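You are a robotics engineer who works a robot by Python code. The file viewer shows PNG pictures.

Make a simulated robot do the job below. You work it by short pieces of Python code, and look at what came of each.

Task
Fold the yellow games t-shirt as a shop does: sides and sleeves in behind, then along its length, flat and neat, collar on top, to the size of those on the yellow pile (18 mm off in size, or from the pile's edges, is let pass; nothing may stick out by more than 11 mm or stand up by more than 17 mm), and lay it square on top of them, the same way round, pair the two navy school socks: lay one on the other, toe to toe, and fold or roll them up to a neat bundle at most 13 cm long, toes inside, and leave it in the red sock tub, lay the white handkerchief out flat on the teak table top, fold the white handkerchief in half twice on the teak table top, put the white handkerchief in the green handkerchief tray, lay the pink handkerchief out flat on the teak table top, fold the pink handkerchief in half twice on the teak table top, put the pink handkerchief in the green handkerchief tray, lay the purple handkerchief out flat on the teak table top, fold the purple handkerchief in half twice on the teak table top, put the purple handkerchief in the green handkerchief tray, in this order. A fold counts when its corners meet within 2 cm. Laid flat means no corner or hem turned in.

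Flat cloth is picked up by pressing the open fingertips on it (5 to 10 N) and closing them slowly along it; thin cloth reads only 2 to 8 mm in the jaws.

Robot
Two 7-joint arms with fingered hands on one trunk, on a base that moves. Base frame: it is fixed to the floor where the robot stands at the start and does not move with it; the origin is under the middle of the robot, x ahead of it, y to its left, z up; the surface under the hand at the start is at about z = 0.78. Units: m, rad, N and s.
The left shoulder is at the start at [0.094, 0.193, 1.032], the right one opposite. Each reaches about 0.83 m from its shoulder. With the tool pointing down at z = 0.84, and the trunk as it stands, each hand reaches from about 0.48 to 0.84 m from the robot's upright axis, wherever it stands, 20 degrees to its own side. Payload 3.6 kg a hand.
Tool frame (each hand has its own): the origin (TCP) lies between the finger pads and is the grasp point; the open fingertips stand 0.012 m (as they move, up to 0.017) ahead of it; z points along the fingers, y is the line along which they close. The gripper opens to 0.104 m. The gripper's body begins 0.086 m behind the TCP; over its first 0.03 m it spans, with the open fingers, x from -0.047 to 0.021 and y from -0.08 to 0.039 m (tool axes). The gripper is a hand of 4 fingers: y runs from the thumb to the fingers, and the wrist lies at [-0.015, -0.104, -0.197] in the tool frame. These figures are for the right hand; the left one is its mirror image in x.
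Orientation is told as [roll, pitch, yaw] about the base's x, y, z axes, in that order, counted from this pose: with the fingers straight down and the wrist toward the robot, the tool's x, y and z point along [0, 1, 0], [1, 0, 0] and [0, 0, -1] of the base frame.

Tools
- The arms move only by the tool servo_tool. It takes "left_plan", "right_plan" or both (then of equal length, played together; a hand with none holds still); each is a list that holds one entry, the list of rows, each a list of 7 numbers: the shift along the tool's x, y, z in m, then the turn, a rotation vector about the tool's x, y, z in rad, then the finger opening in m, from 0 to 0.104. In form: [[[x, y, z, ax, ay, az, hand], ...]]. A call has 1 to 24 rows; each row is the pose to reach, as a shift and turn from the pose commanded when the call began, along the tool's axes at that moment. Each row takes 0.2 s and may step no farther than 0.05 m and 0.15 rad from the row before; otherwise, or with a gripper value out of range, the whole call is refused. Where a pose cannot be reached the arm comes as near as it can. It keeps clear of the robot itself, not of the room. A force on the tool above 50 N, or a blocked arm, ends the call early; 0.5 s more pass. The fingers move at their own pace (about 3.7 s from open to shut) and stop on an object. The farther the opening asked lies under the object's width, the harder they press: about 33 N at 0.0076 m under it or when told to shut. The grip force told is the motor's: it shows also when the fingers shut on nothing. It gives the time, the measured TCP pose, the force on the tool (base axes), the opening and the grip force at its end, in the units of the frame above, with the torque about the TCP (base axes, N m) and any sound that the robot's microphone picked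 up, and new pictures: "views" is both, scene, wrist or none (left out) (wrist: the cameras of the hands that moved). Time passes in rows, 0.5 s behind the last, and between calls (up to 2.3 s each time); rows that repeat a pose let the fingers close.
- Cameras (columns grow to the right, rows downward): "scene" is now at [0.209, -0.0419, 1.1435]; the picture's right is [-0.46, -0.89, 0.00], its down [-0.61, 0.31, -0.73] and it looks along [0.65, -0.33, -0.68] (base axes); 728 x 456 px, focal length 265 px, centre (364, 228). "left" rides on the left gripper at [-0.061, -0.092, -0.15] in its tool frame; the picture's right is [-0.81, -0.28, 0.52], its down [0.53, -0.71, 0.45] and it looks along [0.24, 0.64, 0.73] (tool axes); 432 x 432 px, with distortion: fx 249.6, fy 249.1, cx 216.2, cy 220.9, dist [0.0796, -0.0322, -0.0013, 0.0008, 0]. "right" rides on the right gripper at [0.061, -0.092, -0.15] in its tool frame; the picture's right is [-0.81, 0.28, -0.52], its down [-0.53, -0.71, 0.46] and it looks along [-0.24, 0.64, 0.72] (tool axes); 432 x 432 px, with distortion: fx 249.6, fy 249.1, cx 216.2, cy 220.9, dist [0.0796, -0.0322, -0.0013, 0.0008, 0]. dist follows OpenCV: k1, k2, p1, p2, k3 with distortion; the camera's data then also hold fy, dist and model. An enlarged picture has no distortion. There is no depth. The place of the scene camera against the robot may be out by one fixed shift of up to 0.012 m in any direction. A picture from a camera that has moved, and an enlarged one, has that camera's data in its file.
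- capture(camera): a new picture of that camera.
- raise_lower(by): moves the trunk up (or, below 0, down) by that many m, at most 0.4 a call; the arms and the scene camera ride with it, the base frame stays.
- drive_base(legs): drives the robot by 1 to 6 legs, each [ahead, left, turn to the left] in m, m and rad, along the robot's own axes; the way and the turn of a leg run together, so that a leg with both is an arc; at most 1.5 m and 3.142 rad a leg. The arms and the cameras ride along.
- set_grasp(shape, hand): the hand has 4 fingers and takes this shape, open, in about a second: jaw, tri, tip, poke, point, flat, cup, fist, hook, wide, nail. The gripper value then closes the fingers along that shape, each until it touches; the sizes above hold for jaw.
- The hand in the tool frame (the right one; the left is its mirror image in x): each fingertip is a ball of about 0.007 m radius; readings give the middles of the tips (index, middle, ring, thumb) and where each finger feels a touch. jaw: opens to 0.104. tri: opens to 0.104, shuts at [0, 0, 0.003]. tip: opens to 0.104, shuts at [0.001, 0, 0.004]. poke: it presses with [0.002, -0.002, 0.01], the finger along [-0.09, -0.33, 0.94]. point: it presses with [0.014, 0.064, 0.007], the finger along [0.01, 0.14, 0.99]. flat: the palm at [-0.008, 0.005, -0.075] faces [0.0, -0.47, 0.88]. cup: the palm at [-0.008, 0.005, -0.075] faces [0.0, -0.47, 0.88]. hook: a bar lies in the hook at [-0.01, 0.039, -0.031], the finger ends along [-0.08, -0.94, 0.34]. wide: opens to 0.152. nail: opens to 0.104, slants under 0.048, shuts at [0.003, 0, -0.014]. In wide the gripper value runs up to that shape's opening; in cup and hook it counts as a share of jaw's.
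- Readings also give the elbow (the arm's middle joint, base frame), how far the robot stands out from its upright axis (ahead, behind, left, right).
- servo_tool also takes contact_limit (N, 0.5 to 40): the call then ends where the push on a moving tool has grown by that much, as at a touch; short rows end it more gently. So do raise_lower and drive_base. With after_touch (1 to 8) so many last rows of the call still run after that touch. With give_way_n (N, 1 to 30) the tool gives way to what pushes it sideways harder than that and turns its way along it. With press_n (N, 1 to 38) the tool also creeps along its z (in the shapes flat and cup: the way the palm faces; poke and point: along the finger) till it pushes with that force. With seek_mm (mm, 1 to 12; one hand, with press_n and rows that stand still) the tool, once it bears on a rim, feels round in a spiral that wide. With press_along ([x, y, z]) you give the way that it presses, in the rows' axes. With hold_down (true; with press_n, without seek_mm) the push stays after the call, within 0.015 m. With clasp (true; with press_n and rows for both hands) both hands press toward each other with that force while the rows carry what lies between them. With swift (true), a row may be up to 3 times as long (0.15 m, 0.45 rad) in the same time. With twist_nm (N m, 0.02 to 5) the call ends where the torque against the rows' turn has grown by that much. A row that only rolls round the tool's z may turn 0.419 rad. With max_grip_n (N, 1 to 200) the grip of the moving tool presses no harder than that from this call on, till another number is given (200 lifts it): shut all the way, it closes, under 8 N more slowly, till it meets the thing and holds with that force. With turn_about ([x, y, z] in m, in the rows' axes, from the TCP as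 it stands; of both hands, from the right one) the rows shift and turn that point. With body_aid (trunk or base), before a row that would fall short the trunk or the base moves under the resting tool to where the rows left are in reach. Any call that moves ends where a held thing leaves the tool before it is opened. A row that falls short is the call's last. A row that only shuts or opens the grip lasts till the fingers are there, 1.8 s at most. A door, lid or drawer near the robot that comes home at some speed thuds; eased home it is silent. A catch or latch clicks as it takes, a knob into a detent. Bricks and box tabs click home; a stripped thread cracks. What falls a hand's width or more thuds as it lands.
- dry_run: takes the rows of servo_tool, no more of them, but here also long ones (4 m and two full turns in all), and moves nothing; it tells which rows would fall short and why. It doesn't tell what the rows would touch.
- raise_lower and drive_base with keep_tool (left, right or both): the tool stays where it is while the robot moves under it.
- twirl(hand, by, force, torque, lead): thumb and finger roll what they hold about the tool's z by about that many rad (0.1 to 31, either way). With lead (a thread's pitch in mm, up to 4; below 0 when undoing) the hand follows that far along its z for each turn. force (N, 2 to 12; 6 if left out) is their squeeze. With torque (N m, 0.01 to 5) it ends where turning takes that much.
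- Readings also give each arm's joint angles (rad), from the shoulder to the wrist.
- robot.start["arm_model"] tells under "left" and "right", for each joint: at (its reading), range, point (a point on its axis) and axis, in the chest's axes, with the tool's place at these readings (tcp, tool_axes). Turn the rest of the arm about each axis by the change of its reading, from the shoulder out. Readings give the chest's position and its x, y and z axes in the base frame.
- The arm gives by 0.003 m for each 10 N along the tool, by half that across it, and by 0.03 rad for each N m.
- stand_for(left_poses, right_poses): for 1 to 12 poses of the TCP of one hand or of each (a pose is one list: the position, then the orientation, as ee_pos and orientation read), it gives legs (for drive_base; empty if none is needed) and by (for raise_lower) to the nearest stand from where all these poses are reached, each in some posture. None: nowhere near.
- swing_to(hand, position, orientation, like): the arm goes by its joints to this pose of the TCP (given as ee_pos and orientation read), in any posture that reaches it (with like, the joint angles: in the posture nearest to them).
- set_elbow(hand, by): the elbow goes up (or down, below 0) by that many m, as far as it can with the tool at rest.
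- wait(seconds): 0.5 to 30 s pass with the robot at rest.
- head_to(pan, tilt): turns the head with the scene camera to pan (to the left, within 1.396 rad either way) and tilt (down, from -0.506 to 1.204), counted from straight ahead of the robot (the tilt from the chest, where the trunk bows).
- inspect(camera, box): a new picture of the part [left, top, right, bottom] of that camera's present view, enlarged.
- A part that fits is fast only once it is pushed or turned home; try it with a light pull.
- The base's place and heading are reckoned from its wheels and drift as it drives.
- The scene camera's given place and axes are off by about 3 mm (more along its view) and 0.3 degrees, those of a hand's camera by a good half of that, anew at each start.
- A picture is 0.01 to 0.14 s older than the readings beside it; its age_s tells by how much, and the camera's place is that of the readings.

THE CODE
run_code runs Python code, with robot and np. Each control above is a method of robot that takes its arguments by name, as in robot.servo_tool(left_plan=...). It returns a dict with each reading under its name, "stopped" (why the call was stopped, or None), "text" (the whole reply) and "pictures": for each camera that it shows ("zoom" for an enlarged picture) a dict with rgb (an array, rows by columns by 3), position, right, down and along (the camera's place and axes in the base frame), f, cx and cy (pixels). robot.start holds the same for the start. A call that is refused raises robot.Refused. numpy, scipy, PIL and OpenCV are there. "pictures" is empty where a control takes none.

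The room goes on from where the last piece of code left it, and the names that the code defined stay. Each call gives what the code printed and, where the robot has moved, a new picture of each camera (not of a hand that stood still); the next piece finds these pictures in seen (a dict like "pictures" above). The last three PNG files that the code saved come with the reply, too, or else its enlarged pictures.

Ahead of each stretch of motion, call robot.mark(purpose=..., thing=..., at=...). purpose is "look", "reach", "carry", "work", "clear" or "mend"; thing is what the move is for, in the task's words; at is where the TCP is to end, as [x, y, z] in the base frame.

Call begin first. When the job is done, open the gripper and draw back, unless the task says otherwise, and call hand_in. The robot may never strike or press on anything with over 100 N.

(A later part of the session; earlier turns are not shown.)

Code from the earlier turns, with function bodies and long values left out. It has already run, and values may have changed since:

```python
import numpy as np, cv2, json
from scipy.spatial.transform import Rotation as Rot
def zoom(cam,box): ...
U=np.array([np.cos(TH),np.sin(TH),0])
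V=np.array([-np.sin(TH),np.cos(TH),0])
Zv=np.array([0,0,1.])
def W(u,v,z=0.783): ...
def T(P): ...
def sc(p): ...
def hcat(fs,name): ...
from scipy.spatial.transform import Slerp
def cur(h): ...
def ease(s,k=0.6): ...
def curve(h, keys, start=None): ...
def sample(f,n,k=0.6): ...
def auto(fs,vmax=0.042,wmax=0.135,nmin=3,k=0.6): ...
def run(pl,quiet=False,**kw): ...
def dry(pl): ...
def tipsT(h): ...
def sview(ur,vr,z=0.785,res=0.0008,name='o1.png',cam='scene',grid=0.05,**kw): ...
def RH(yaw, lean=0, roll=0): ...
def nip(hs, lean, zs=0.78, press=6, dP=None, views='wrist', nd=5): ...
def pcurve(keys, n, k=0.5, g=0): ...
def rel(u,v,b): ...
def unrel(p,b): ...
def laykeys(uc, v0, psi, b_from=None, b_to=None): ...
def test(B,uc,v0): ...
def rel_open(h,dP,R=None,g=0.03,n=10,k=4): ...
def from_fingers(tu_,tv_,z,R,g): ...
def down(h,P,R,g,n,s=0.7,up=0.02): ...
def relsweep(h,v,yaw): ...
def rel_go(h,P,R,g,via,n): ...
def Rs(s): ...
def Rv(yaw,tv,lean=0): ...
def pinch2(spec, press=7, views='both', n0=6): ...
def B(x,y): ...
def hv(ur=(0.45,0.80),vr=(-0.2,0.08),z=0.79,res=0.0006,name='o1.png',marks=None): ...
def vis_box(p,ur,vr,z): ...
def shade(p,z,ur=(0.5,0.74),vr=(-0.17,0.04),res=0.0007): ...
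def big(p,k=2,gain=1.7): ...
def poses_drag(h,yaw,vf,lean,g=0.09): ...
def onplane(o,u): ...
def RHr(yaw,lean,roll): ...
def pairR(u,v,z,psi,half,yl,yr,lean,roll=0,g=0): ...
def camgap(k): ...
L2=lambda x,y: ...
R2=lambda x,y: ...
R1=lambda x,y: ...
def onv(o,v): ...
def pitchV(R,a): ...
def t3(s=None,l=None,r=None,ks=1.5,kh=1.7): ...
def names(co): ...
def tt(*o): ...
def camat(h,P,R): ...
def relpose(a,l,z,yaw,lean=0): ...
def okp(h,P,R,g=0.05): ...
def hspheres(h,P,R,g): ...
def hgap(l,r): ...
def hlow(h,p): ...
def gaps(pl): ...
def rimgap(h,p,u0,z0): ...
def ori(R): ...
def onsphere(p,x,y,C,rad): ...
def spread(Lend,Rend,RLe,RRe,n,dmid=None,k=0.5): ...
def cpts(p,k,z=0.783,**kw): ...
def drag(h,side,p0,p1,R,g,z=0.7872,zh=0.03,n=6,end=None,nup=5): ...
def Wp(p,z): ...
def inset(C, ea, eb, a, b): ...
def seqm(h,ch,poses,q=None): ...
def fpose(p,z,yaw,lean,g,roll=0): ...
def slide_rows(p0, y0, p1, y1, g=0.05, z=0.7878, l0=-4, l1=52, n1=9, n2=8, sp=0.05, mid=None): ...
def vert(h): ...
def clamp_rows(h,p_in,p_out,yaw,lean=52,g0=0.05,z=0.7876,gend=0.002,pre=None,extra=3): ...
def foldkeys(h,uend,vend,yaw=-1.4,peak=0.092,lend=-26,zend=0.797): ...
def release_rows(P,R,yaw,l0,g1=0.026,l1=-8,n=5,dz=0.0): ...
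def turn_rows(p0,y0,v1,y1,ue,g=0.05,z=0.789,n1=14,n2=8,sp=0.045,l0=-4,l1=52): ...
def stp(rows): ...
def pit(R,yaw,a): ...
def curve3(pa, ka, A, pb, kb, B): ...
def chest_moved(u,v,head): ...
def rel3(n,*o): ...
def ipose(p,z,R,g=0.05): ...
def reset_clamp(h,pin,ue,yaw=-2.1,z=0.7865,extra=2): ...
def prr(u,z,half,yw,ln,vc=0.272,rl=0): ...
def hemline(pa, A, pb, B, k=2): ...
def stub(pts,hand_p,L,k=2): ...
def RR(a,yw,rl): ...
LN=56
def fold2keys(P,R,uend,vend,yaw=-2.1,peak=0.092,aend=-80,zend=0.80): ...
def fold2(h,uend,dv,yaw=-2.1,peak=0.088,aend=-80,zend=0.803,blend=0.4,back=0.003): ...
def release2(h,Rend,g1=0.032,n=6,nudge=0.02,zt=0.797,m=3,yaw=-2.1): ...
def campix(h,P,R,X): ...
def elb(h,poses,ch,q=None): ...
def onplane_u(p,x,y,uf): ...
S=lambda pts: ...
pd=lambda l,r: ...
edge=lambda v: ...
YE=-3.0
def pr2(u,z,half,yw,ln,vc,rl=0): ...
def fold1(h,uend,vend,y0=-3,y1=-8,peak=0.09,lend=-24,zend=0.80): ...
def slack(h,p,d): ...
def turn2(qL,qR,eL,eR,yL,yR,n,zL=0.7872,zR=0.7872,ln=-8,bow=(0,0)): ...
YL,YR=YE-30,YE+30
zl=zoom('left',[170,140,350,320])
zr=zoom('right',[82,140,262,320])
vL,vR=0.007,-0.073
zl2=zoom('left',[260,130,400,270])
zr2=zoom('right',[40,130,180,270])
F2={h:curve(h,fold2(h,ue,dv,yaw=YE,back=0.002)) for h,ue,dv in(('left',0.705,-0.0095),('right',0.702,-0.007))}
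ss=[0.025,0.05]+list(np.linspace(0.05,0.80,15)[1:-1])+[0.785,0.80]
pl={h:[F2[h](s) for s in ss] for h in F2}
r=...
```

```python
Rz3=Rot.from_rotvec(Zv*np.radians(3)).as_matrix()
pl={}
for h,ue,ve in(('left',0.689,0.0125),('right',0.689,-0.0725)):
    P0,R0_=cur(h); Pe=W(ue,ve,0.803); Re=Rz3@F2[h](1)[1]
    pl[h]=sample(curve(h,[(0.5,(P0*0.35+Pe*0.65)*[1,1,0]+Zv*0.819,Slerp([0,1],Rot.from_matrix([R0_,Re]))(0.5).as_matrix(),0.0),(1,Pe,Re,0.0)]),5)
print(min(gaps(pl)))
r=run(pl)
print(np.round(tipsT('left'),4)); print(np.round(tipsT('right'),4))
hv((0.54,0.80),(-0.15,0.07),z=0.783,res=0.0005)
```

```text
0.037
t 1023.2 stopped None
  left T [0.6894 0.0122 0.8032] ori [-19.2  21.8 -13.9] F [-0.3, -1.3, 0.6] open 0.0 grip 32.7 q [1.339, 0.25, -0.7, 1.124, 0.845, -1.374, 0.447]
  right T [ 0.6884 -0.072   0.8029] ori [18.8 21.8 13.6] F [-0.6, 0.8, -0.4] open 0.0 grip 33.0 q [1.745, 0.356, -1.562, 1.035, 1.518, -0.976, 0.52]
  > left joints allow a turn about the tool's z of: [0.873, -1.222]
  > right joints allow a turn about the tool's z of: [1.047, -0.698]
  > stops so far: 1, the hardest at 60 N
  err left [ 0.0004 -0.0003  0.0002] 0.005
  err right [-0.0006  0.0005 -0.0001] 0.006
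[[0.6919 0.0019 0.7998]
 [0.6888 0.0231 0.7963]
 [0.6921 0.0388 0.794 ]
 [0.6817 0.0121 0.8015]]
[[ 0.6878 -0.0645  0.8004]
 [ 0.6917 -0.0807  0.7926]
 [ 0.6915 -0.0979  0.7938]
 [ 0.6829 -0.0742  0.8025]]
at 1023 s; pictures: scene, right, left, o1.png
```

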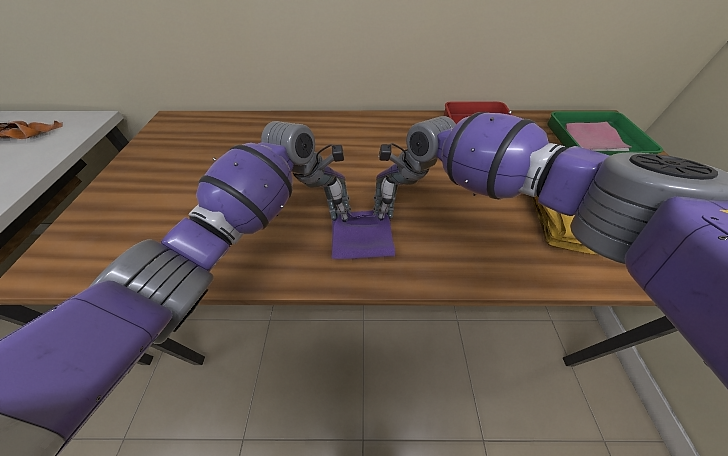

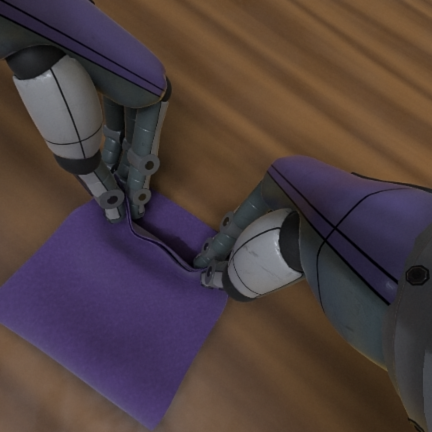

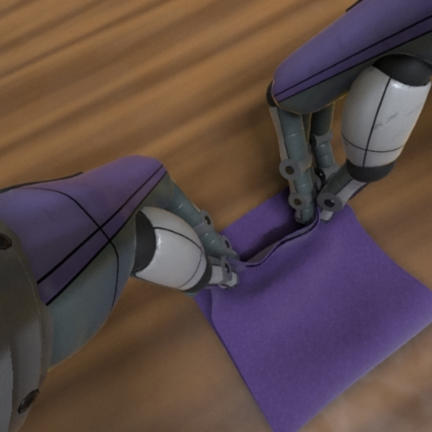

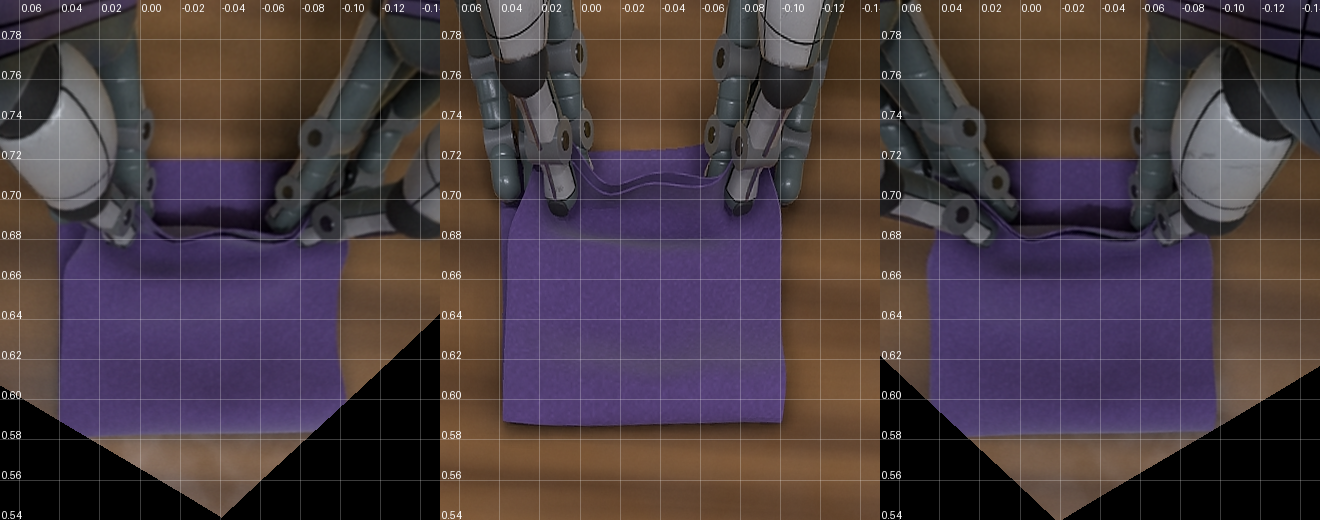

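```python
pl={'right':release2('right',RH(17,2,12),yaw=0,zt=0.798),'left':release2('left',RH(-17,2,-12),yaw=0,zt=0.798)}
for h in pl: pl[h]=[(P+U*0.004*min(1,(i+1)/2),R,g) for i,(P,R,g) in enumerate(pl[h])]
print(gaps(pl)); r=dry(pl)
if r['text'].startswith('every') and min(gaps(pl))>0.012:
    robot.mark(purpose='clear',thing='purple handkerchief',at=[float(x) for x in pl['right'][-1][0]])
    r=run(pl)
    print(np.round(tipsT('left'),4)); print(np.round(tipsT('right'),4))
    zl2=zoom('left',[230,130,370,270]); zr2=zoom('right',[62,130,202,270])
    big(zr2,1.7,2.1).save('t0.png'); big(zl2,1.7,1.9).save('t1.png'); hcat(['t0.png','t1.png'],'h2.png')
    hv((0.54,0.80),(-0.15,0.07),z=0.783,res=0.0005)
```

```text
[0.034, 0.034, 0.034, 0.033, 0.03, 0.027, 0.027, 0.027, 0.027]
every row is in reach
left fingertips at the last pose, as now bent (base frame): [[0.703, -0.2, 0.799], [0.709, -0.18, 0.796], [0.718, -0.166, 0.796], [0.697, -0.187, 0.798]]
right fingertips at the last pose, as now bent (base frame): [[0.684, -0.253, 0.801], [0.687, -0.271, 0.795], [0.683, -0.288, 0.797], [0.677, -0.262, 0.801]]
t 1025.3 stopped None
  left T [0.7278 0.0079 0.8023] ori [-11.9  -2.  -17.1] F [-0.1, 0.0, 0.2] open 0.031 grip 0.0 q [1.213, 0.321, -0.728, 1.337, 0.625, -1.033, 0.405]
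  right T [ 0.7275 -0.0671  0.8028] ori [12.1 -2.  17.2] F [-1.2, -0.6, -0.4] open 0.0317 grip 0.0 q [1.724, 0.456, -1.637, 1.26, 1.07, -0.607, 0.742]
  > left joints allow a turn about the tool's z of: [1.047, -1.745]
  > right joints allow a turn about the tool's z of: [1.571, -0.175]
  > stops so far: 1, the hardest at 60 N
  err right [ 0.0007 -0.0004  0.0006] 0.004
  err left [0.0001 0.0009 0.0001] 0.002
[[ 0.7483 -0.0048  0.8008]
 [ 0.7526  0.0102  0.7966]
 [ 0.7587  0.0274  0.7975]
 [ 0.7052  0.0151  0.7984]]
[[ 0.7476 -0.0538  0.801 ]
 [ 0.7528 -0.0697  0.7971]
 [ 0.7572 -0.0861  0.798 ]
 [ 0.7049 -0.0731  0.799 ]]
at 1025 s; pictures: scene, right, left, h2.png, o1.png
```

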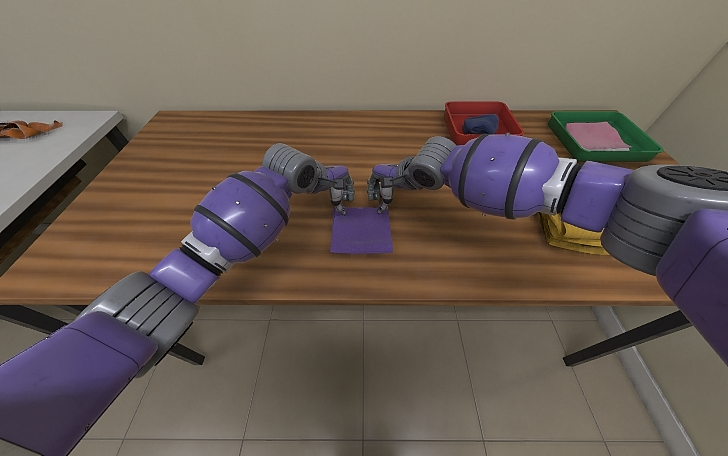

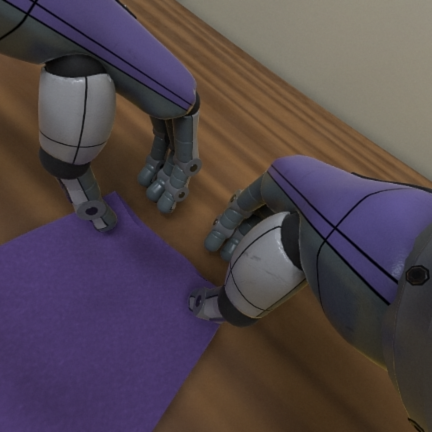

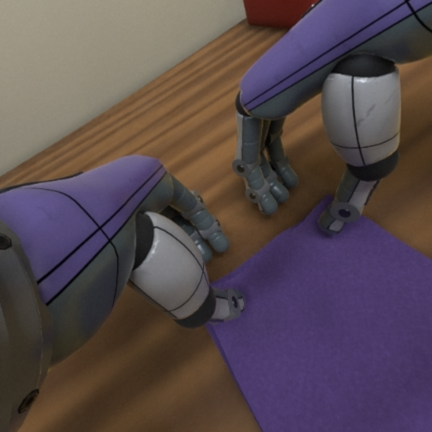

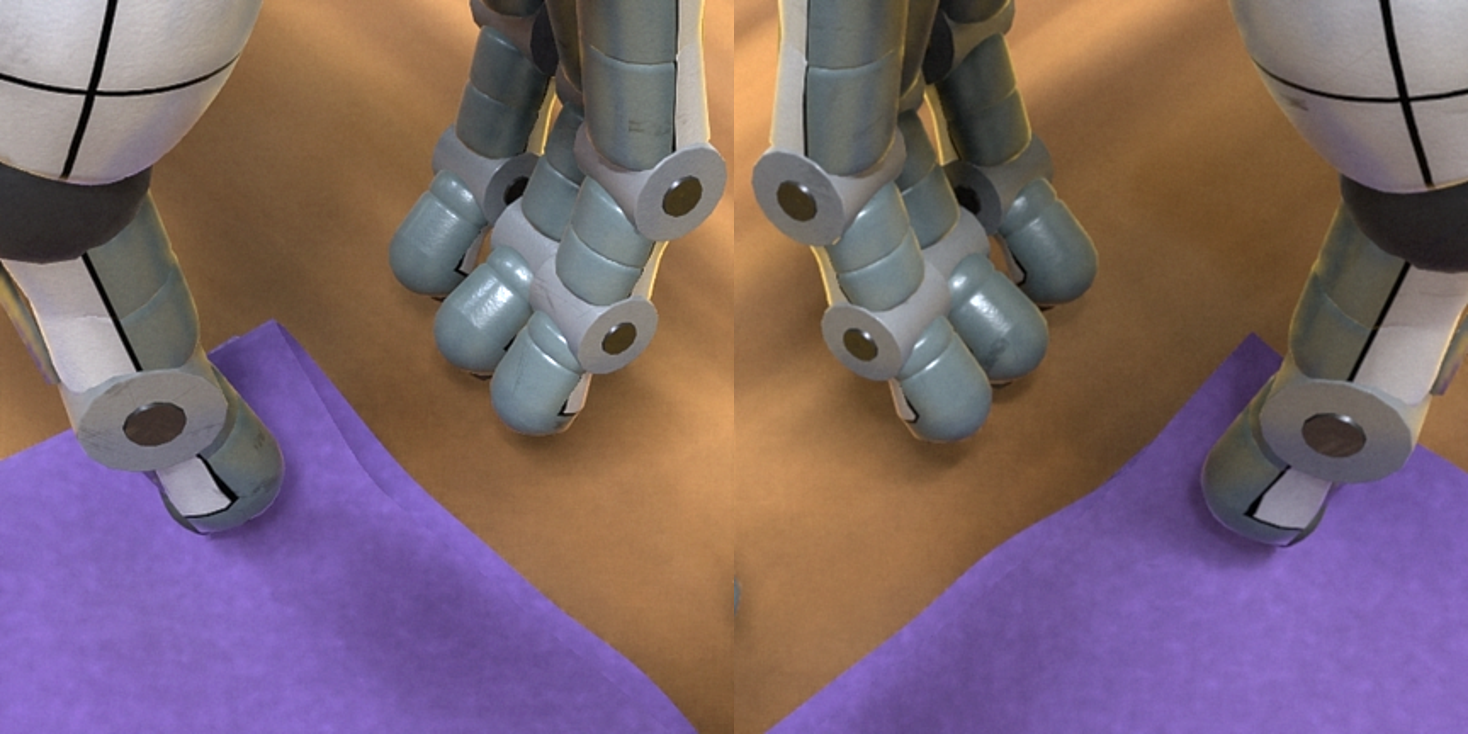

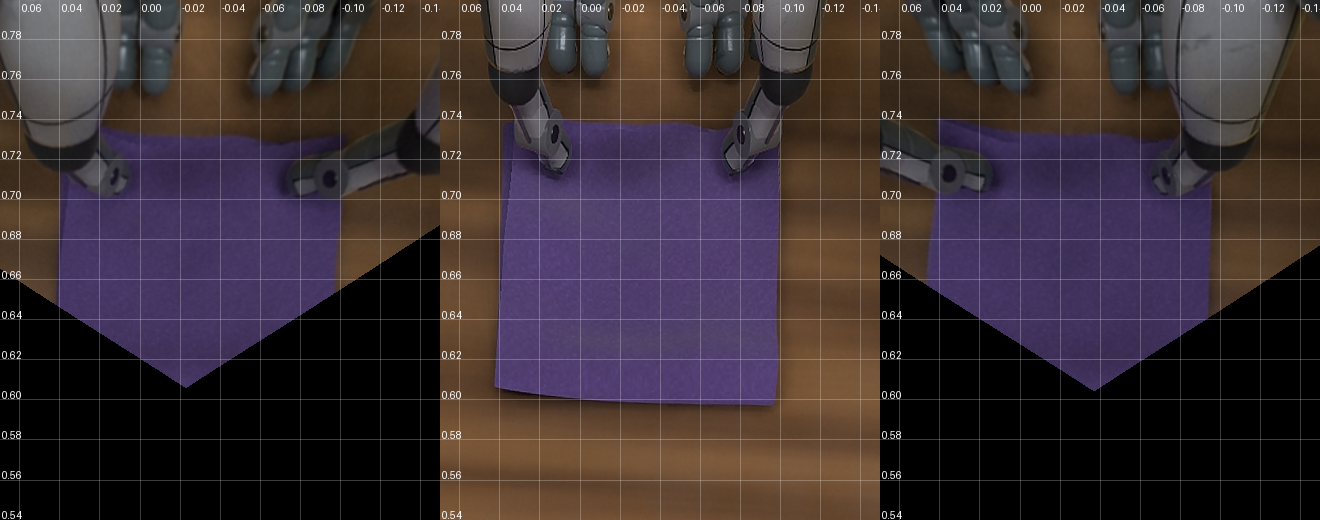

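```python
PL,RL_=cur('left'); PR,RR_=cur('right')
Pt,Rt=relpose(0.50,0.24,0.955,-30,13)
fl=curve('left',[(0.28,PL+Zv*0.035+V*0.01,RL_,None),(1,Pt,Rt,0.05)])
hp=fpose((0.625,-0.04),0.865,-1,-4,0.05)
fr=curve('right',[(0.3,PR+Zv*0.035-V*0.004,RR_,0.04),(1,hp[0],hp[1],0.05)])
pl=auto({'left':fl,'right':fr}); print(len(pl['left']),min(gaps(pl)))
r=dry(pl)
if r['text'].startswith('every') and min(gaps(pl))>0.015:
    robot.mark(purpose='clear',thing='purple handkerchief',at=[float(x) for x in pl['right'][-1][0]])
    r=run(pl)
    c,_=campix('left',*cur('left'),W(0.69,-0.03,0.787)); print(c)
    zl=zoom('left',[int(c[0]-70),int(c[1]-70),min(432,int(c[0]+70)),int(c[1]+70)]); big(zl,2,1.9).save('a.png')
    zr=zoom('right',[90,120,270,300]); big(zr,2,2.1).save('b.png')
```

```text
12 0.03
every row is in reach
left fingertips at the last pose, as now bent (base frame): [[0.652, 0.012, 0.956], [0.665, 0.024, 0.956], [0.678, 0.035, 0.96], [0.626, 0.051, 0.947]]
right fingertips at the last pose, as now bent (base frame): [[0.584, -0.198, 0.865], [0.579, -0.214, 0.865], [0.574, -0.231, 0.869], [0.537, -0.191, 0.87]]
t 1028.1 stopped None
  left T [0.6081 0.2051 0.9545] ori [  0.  -13.1 -32.8] F [0.4, 0.0, 0.0] open 0.0487 grip 0.0 q [0.864, 1.169, -0.346, 2.117, 1.161, -0.946, 0.152]
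  right T [ 0.5929 -0.0397  0.8709] ori [ 0.1  3.8 -0.9] F [-1.2, -0.7, -0.5] open 0.0494 grip 0.1 q [1.868, 0.459, -1.682, 1.925, 0.759, -1.407, 1.545]
  > left joints allow a turn about the tool's z of: [3.316, -1.396]
  > right joints allow a turn about the tool's z of: [1.92, -3.665]
  > stops so far: 1, the hardest at 60 N
  err left [-0.0006 -0.0007 -0.0005] 0.003
  err right [-0.0004 -0.0003  0.0002] 0.005
[338. 184.]
at 1028 s; pictures: scene, right, left, a.png, b.png
```

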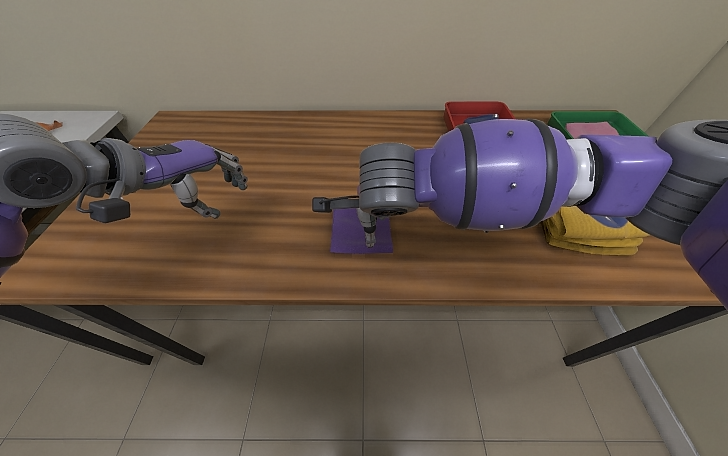

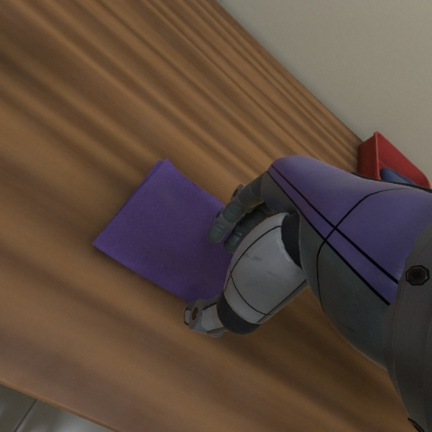

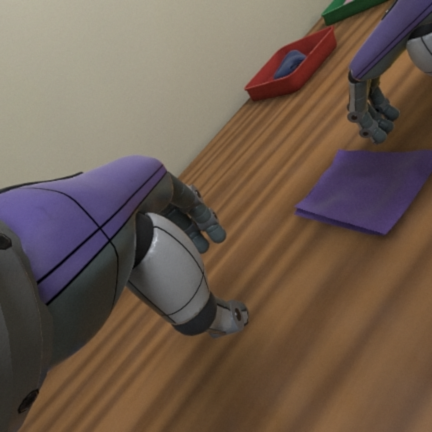

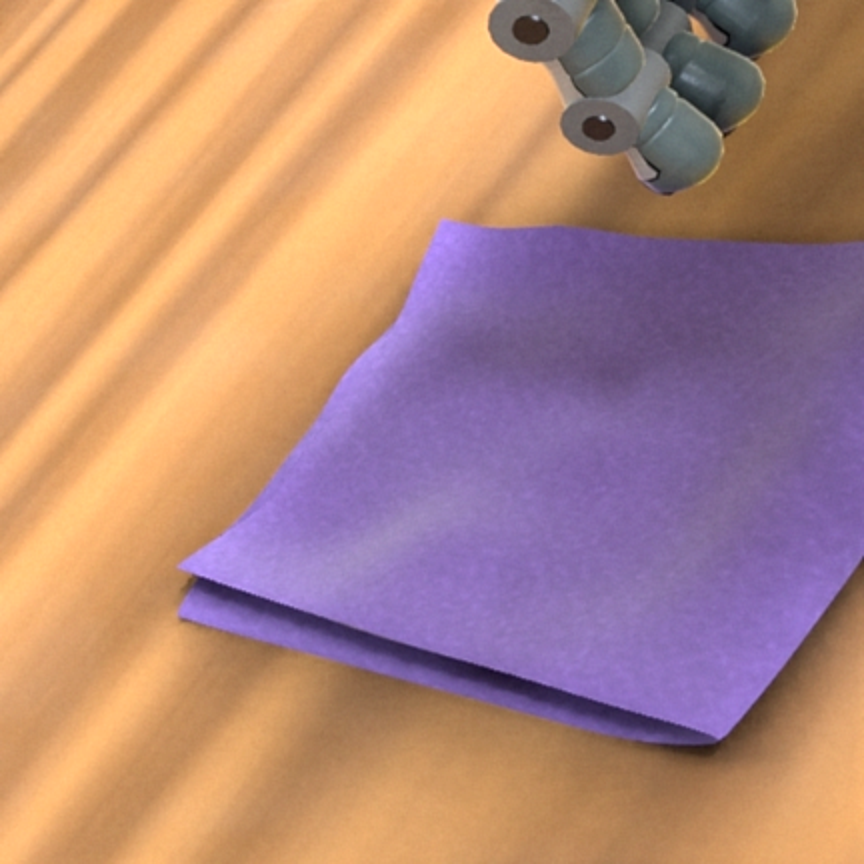

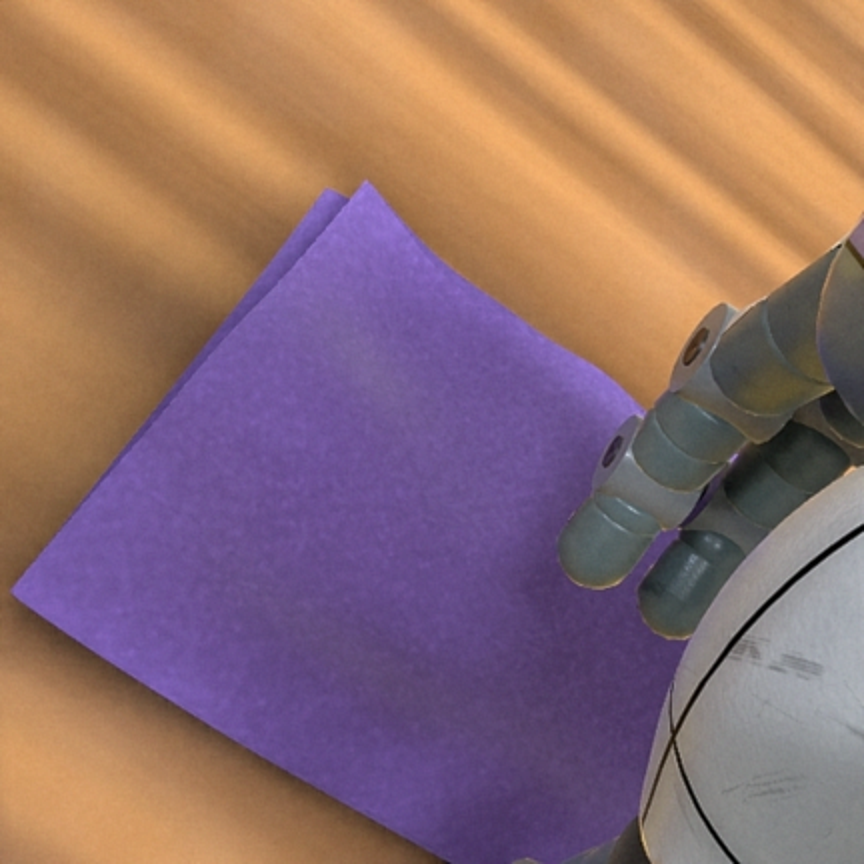

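```python
a=tt((zl,178/2,568/2),(zr,367/2,181/2)); b=tt((zl,179/2,618/2),(zr,328/2,189/2)); c=tt((zl,722/2,740/2),(zr,12/2,593/2)); print(a,b,np.linalg.norm(a[0]-b[0]),c)
zs=sc(zoom('scene',[366,196,406,236])); big(zs,1.2,2.0).save('a.png')
```

```text
(array([0.7332, 0.0336, 0.7924]), np.float64(0.0012)) (array([0.7341, 0.0411, 0.7804]), np.float64(0.0015)) 0.014179562757715777 (array([0.5987, 0.0449, 0.7871]), np.float64(0.001))
at 1028 s; pictures: a.png
```

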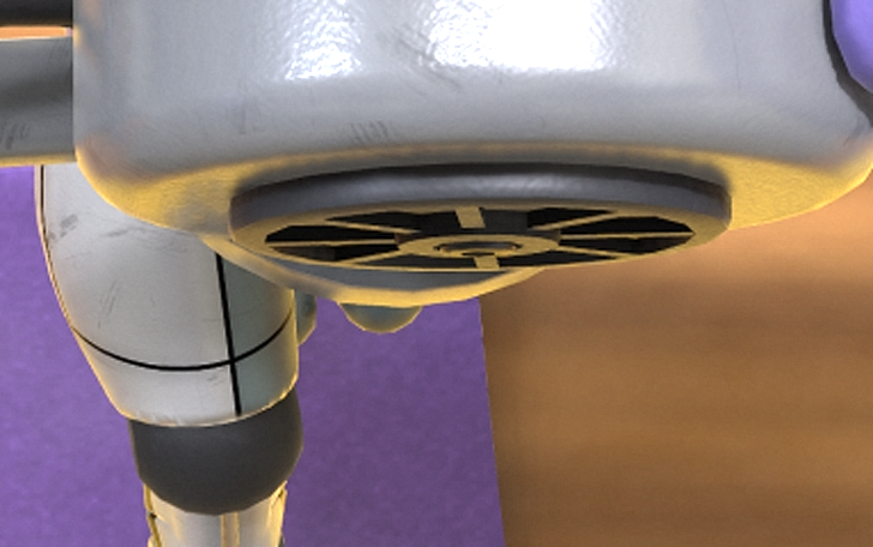

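```python
pp=np.array([0.633,-0.022])
pre=sample(curve('right',[(0.7,*fpose(pp,0.803,-1,-4,0.05)),(1,*fpose(pp,0.7885,-1,-4,0.05))]),5)
rows=pre+slide_rows(pp,-1,(edge(-0.028)+0.008,-0.028),YE,z=0.788,n1=7,n2=8)
print(stp(rows)); r=dry({'right':rows})
if r['text'].startswith('every'):
    robot.mark(purpose='reach',thing='purple handkerchief',at=[float(x) for x in rows[-1][0]])
    r=run({'right':rows}); print(np.round(tipsT('right'),4))
    zr=zoom('right',[110,170,290,350]); big(zr,1.6,2.2).save('a.png')
    zs=sview((0.42,0.68),(-0.14,0.08),z=0.785,res=0.0004,grid=0.02)
    zs=sc(zoom('scene',[366,230,414,262])); big(zs,1.3,2.0).save('b.png')
```

```text
(np.float64(0.023834167273279857), np.float64(0.13514131908226407))
every row is in reach
right fingertips at the last pose, as now bent (base frame): [[0.474, -0.155, 0.788], [0.468, -0.171, 0.788], [0.46, -0.186, 0.791], [0.433, -0.148, 0.738]]
t 1032.5 stopped None
  left T [0.6081 0.205  0.955 ] ori [ -0.2 -13.  -32.8] F [0.1, -0.1, 0.4] open 0.0487 grip 0.1 q [0.867, 1.168, -0.347, 2.115, 1.162, -0.949, 0.152]
  right T [ 0.4752 -0.0266  0.7658] ori [ -0.5 -52.   -2.9] F [-1.2, -0.9, 1.8] open 0.0502 grip 0.0 q [1.23, 0.244, -2.189, 1.789, -0.85, -2.014, 2.0]
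  > right joints allow a turn about the tool's z of: [2.094, -3.316]
  > stops so far: 1, the hardest at 60 N
  err right [0.0001 0.0002 0.0009] 0.008
[[ 0.4983 -0.0223  0.7888]
 [ 0.4976 -0.0386  0.7888]
 [ 0.4938 -0.056   0.7911]
 [ 0.4573 -0.0252  0.7383]]
at 1032 s; pictures: scene, right, a.png, o1.png, b.png
```

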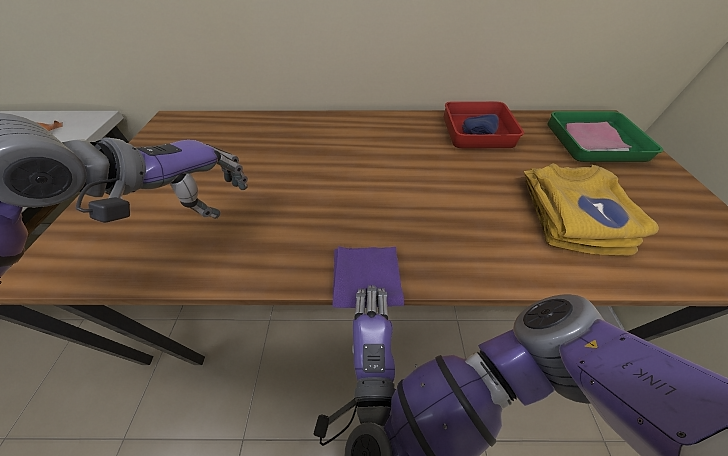

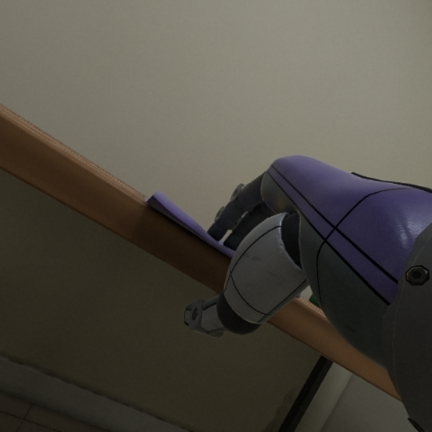

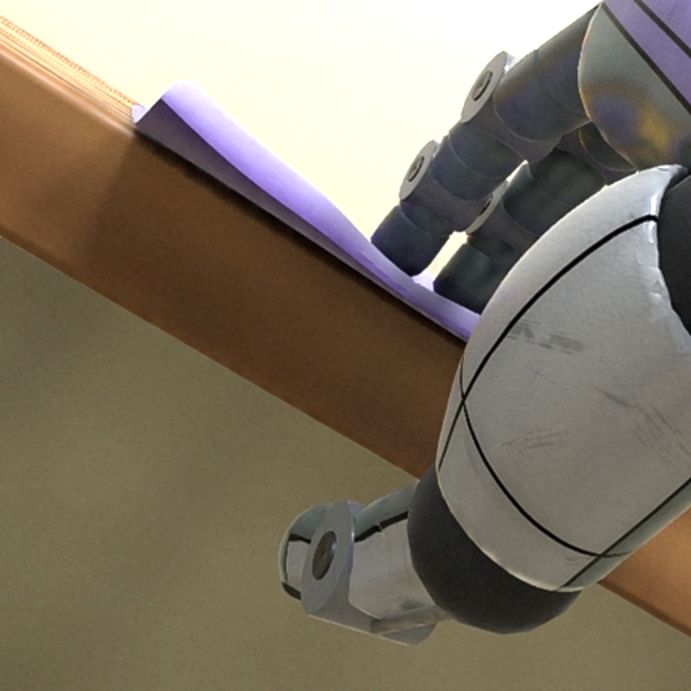

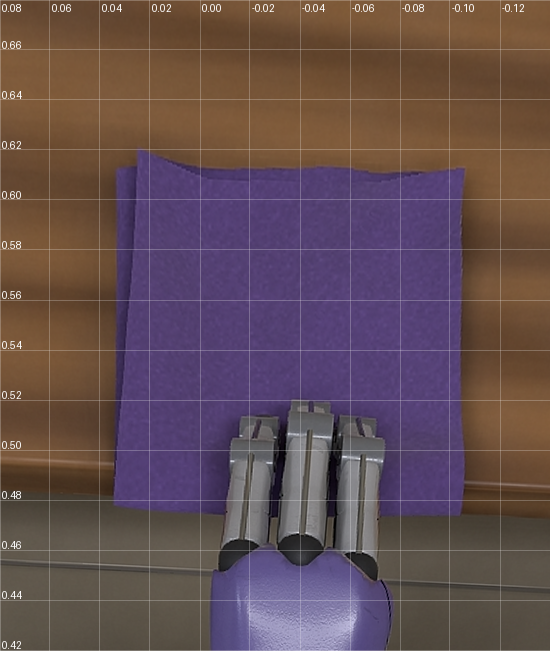

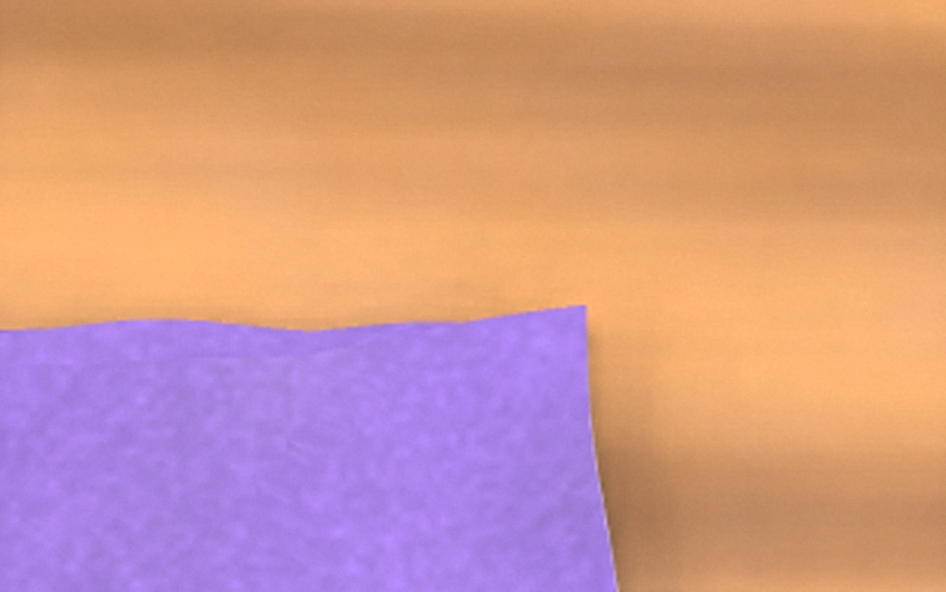

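```python
v=-0.029
rows=clamp_rows('right',(edge(v)+0.008,-0.0275),(edge(v)-0.003,v),YE,z=0.788,extra=3); n=len(rows)
rows=[(P+(Zv*0.0035-U*0.0015)*np.clip((i-(n-5))/2,0,1),R,g) for i,(P,R,g) in enumerate(rows)]
robot.mark(purpose='reach',thing='purple handkerchief',at=[float(x) for x in rows[-1][0]])
r=run({'right':rows}); print(np.round(tipsT('right'),4))
zr=zoom('right',[110,170,290,350]); big(zr,1.8,2.2).save('a.png')
zs=sview((0.42,0.68),(-0.14,0.08),z=0.785,res=0.0004,grid=0.02)
```

```text
t 1035.4 stopped None
  left T [0.6081 0.205  0.9547] ori [ -0.2 -13.  -32.8] F [0.1, -0.1, 0.3] open 0.0487 grip 0.1 q [0.866, 1.168, -0.347, 2.115, 1.162, -0.948, 0.152]
  right T [ 0.4773 -0.0289  0.7871] ori [  0.3 -52.   -3.1] F [-1.0, -1.1, 1.9] open 0.0091 grip 33.0 q [1.045, 0.382, -1.916, 1.878, -1.08, -1.817, 1.806]
  > right joints allow a turn about the tool's z of: [2.094, -3.316]
  > stops so far: 1, the hardest at 60 N
  err right [-0.     -0.0003 -0.0003] 0.004
[[ 0.4927 -0.0257  0.8017]
 [ 0.4838 -0.0427  0.7904]
 [ 0.4823 -0.057   0.7958]
 [ 0.4792 -0.0228  0.7944]]
at 1036 s; pictures: scene, right, a.png, o1.png
```

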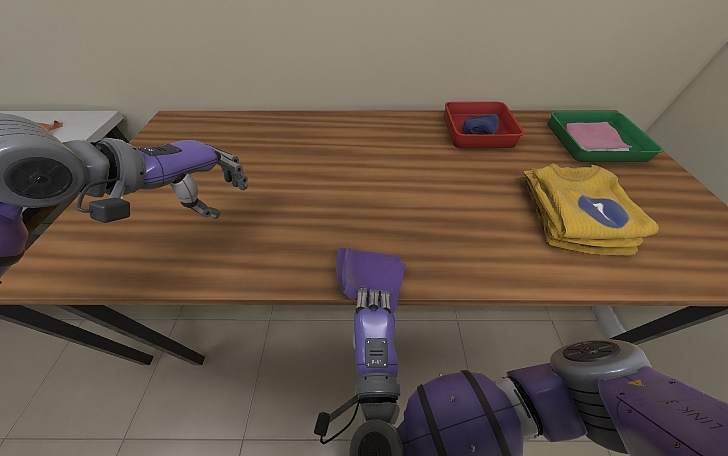

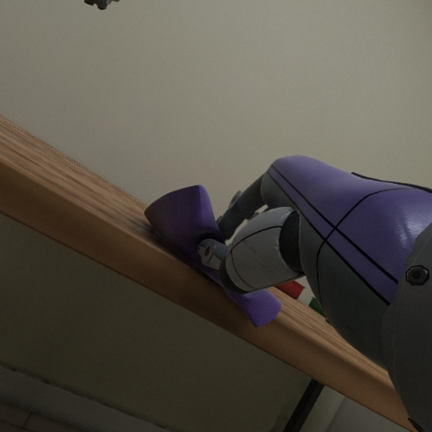

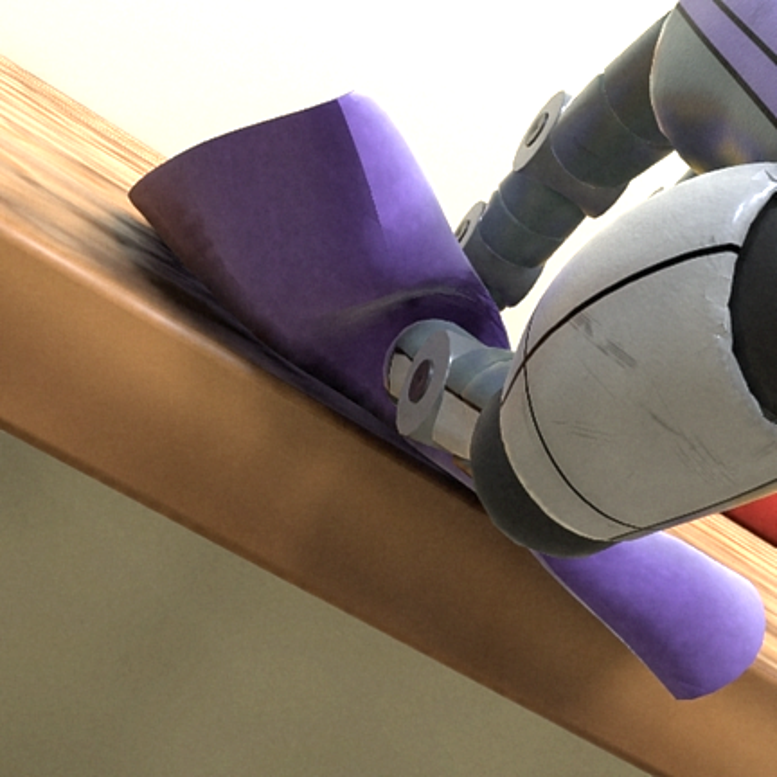

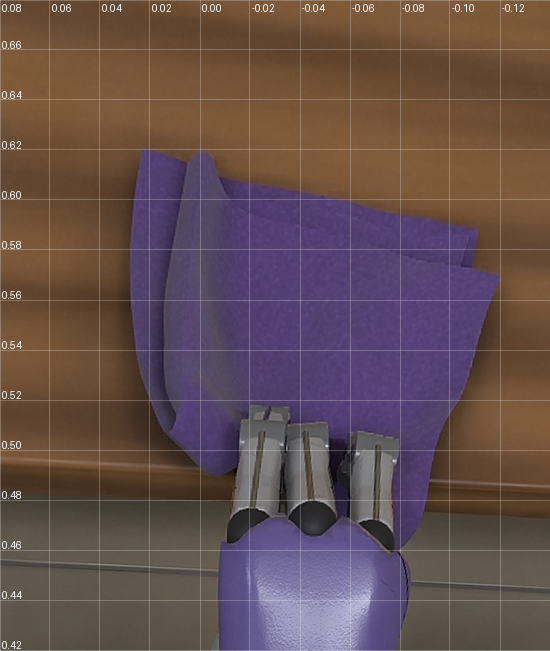

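```python
P,R=cur('right'); v=-0.029
rows=[fpose((edge(v)-0.003+0.011*k,v),0.7925-0.002*k,YE,52,g) for k,g in((0.0,0.014),(0.2,0.02),(0.4,0.026),(0.6,0.032),(0.8,0.038),(1,0.043),(1,0.047))]
print([np.round(T(p[0]),4) for p in rows[:2]],T(P))
robot.mark(purpose='mend',thing='purple handkerchief',at=[float(x) for x in rows[-1][0]])
r=run({'right':rows}); print(np.round(tipsT('right'),4))
zr=zoom('right',[110,170,290,350]); big(zr,1.8,2.2).save('a.png')
zs=sview((0.42,0.68),(-0.14,0.08),z=0.785,res=0.0004,grid=0.02)
```

```text
[array([ 0.4751, -0.0284,  0.7836]), array([ 0.4755, -0.0283,  0.7809])] [ 0.47725844 -0.02892113  0.7871    ]
t 1038.0 stopped None
  left T [0.6082 0.205  0.9548] ori [ -0.1 -13.  -32.8] F [0.2, -0.1, 0.3] open 0.0487 grip 0.0 q [0.867, 1.168, -0.347, 2.115, 1.162, -0.949, 0.152]
  right T [ 0.4759 -0.0276  0.7682] ori [  0.4 -52.   -3.1] F [-1.2, -0.7, -0.3] open 0.046 grip 0.1 q [0.929, 0.391, -1.808, 1.805, -1.164, -1.712, 1.813]
  > right joints allow a turn about the tool's z of: [2.094, -3.316]
  > stops so far: 1, the hardest at 60 N
  err right [-0.0001  0.0002 -0.0004] 0.006
[[ 0.4983 -0.0231  0.7901]
 [ 0.4981 -0.0399  0.7894]
 [ 0.4938 -0.0554  0.7928]
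 [ 0.4598 -0.0265  0.7417]]
at 1038 s; pictures: scene, right, a.png, o1.png
```

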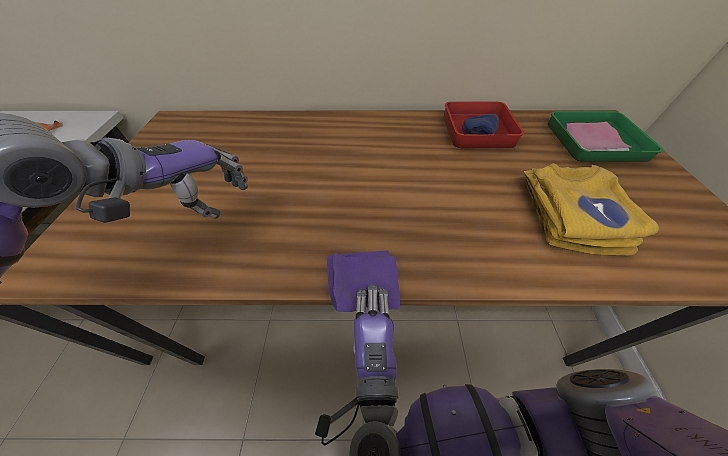

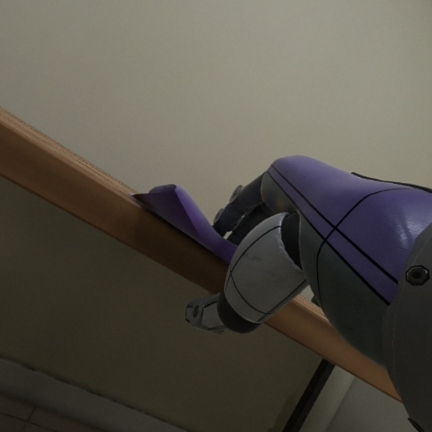

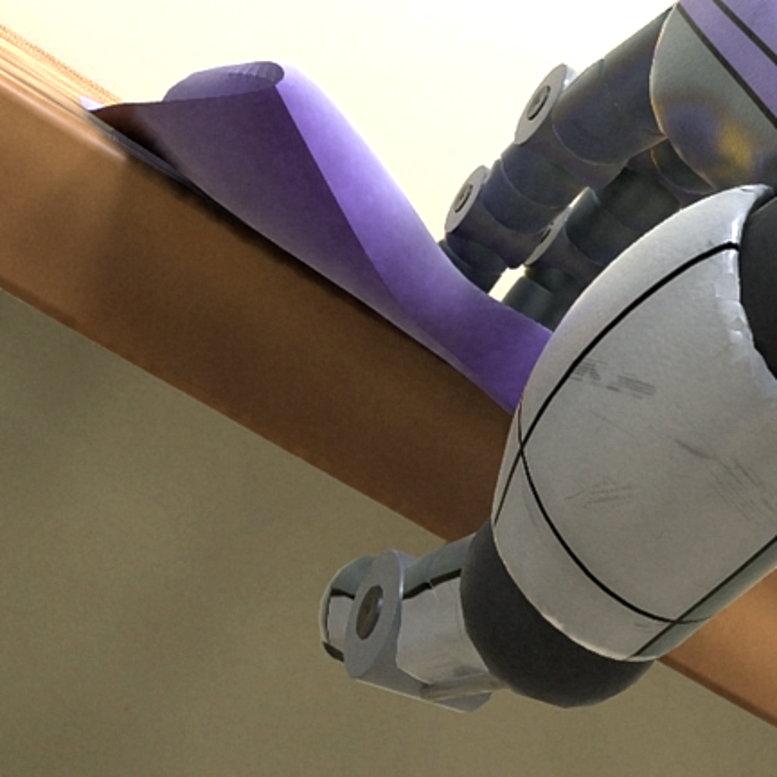

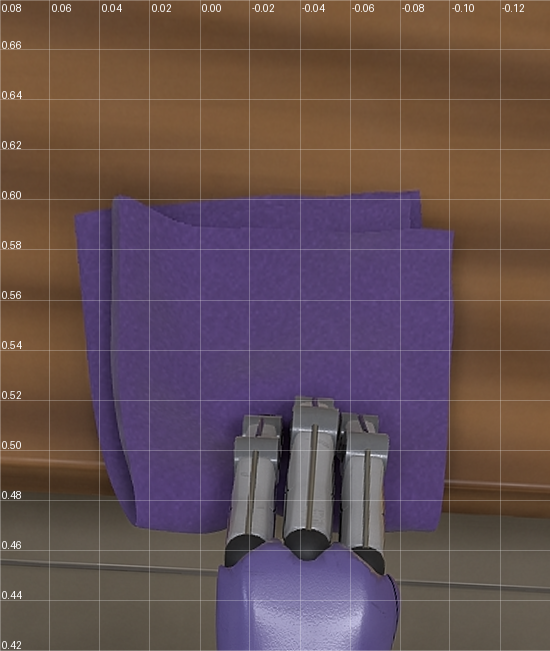

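```python
v=-0.028; u0=edge(v)+0.008
rows=[fpose((u0,v),0.789,YE,52,0.054),fpose((u0+0.002,v),0.788,YE,51,0.06)]
for i in range(6):
    k=ease((i+1)/6,0.4); rows.append(fpose((u0+0.002+0.034*k,v-0.002*k),0.788,YE,51-6*k,min(0.08,0.066+0.006*i)))
print([np.round(T(P+R@np.array([0,-(g+0.014)/2,0.0035]))[[0,2]],3).tolist() for P,R,g in rows],edge(v)); r=dry({'right':rows})
if r['text'].startswith('every'):
    robot.mark(purpose='mend',thing='purple handkerchief',at=[float(x) for x in rows[-1][0]])
    r=run({'right':rows}); print(np.round(tipsT('right'),4))
    zr=zoom('right',[110,150,310,350]); big(zr,1.8,2.2).save('a.png')
    zs=sview((0.44,0.70),(-0.14,0.08),z=0.785,res=0.0004,grid=0.02)
```

```text
[[0.456, 0.735], [0.453, 0.73], [0.453, 0.727], [0.454, 0.723], [0.455, 0.72], [0.459, 0.719], [0.464, 0.721], [0.467, 0.722]] 0.489516
every row is in reach
right fingertips at the last pose, as now bent (base frame): [[0.497, -0.163, 0.776], [0.491, -0.179, 0.776], [0.484, -0.194, 0.779], [0.453, -0.155, 0.733]]
t 1040.1 stopped None
  left T [0.6081 0.205  0.9548] ori [ -0.2 -13.  -32.8] F [0.2, 0.0, 0.4] open 0.0487 grip 0.0 q [0.867, 1.168, -0.347, 2.115, 1.162, -0.949, 0.152]
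  right T [ 0.498  -0.0285  0.7576] ori [ -0.4 -45.   -3.1] F [-1.7, -1.0, 0.7] open 0.0803 grip 0.0 q [0.949, 0.401, -1.73, 1.827, -1.009, -1.63, 1.77]
  > right joints allow a turn about the tool's z of: [2.269, -3.665]
  > stops so far: 1, the hardest at 60 N
  err right [ 0.0002 -0.0004  0.0004] 0.008
[[ 0.5359 -0.0249  0.7883]
 [ 0.5341 -0.0413  0.7888]
 [ 0.5299 -0.0574  0.7905]
 [ 0.4662 -0.0274  0.7214]]
at 1040 s; pictures: scene, right, a.png, o1.png
```

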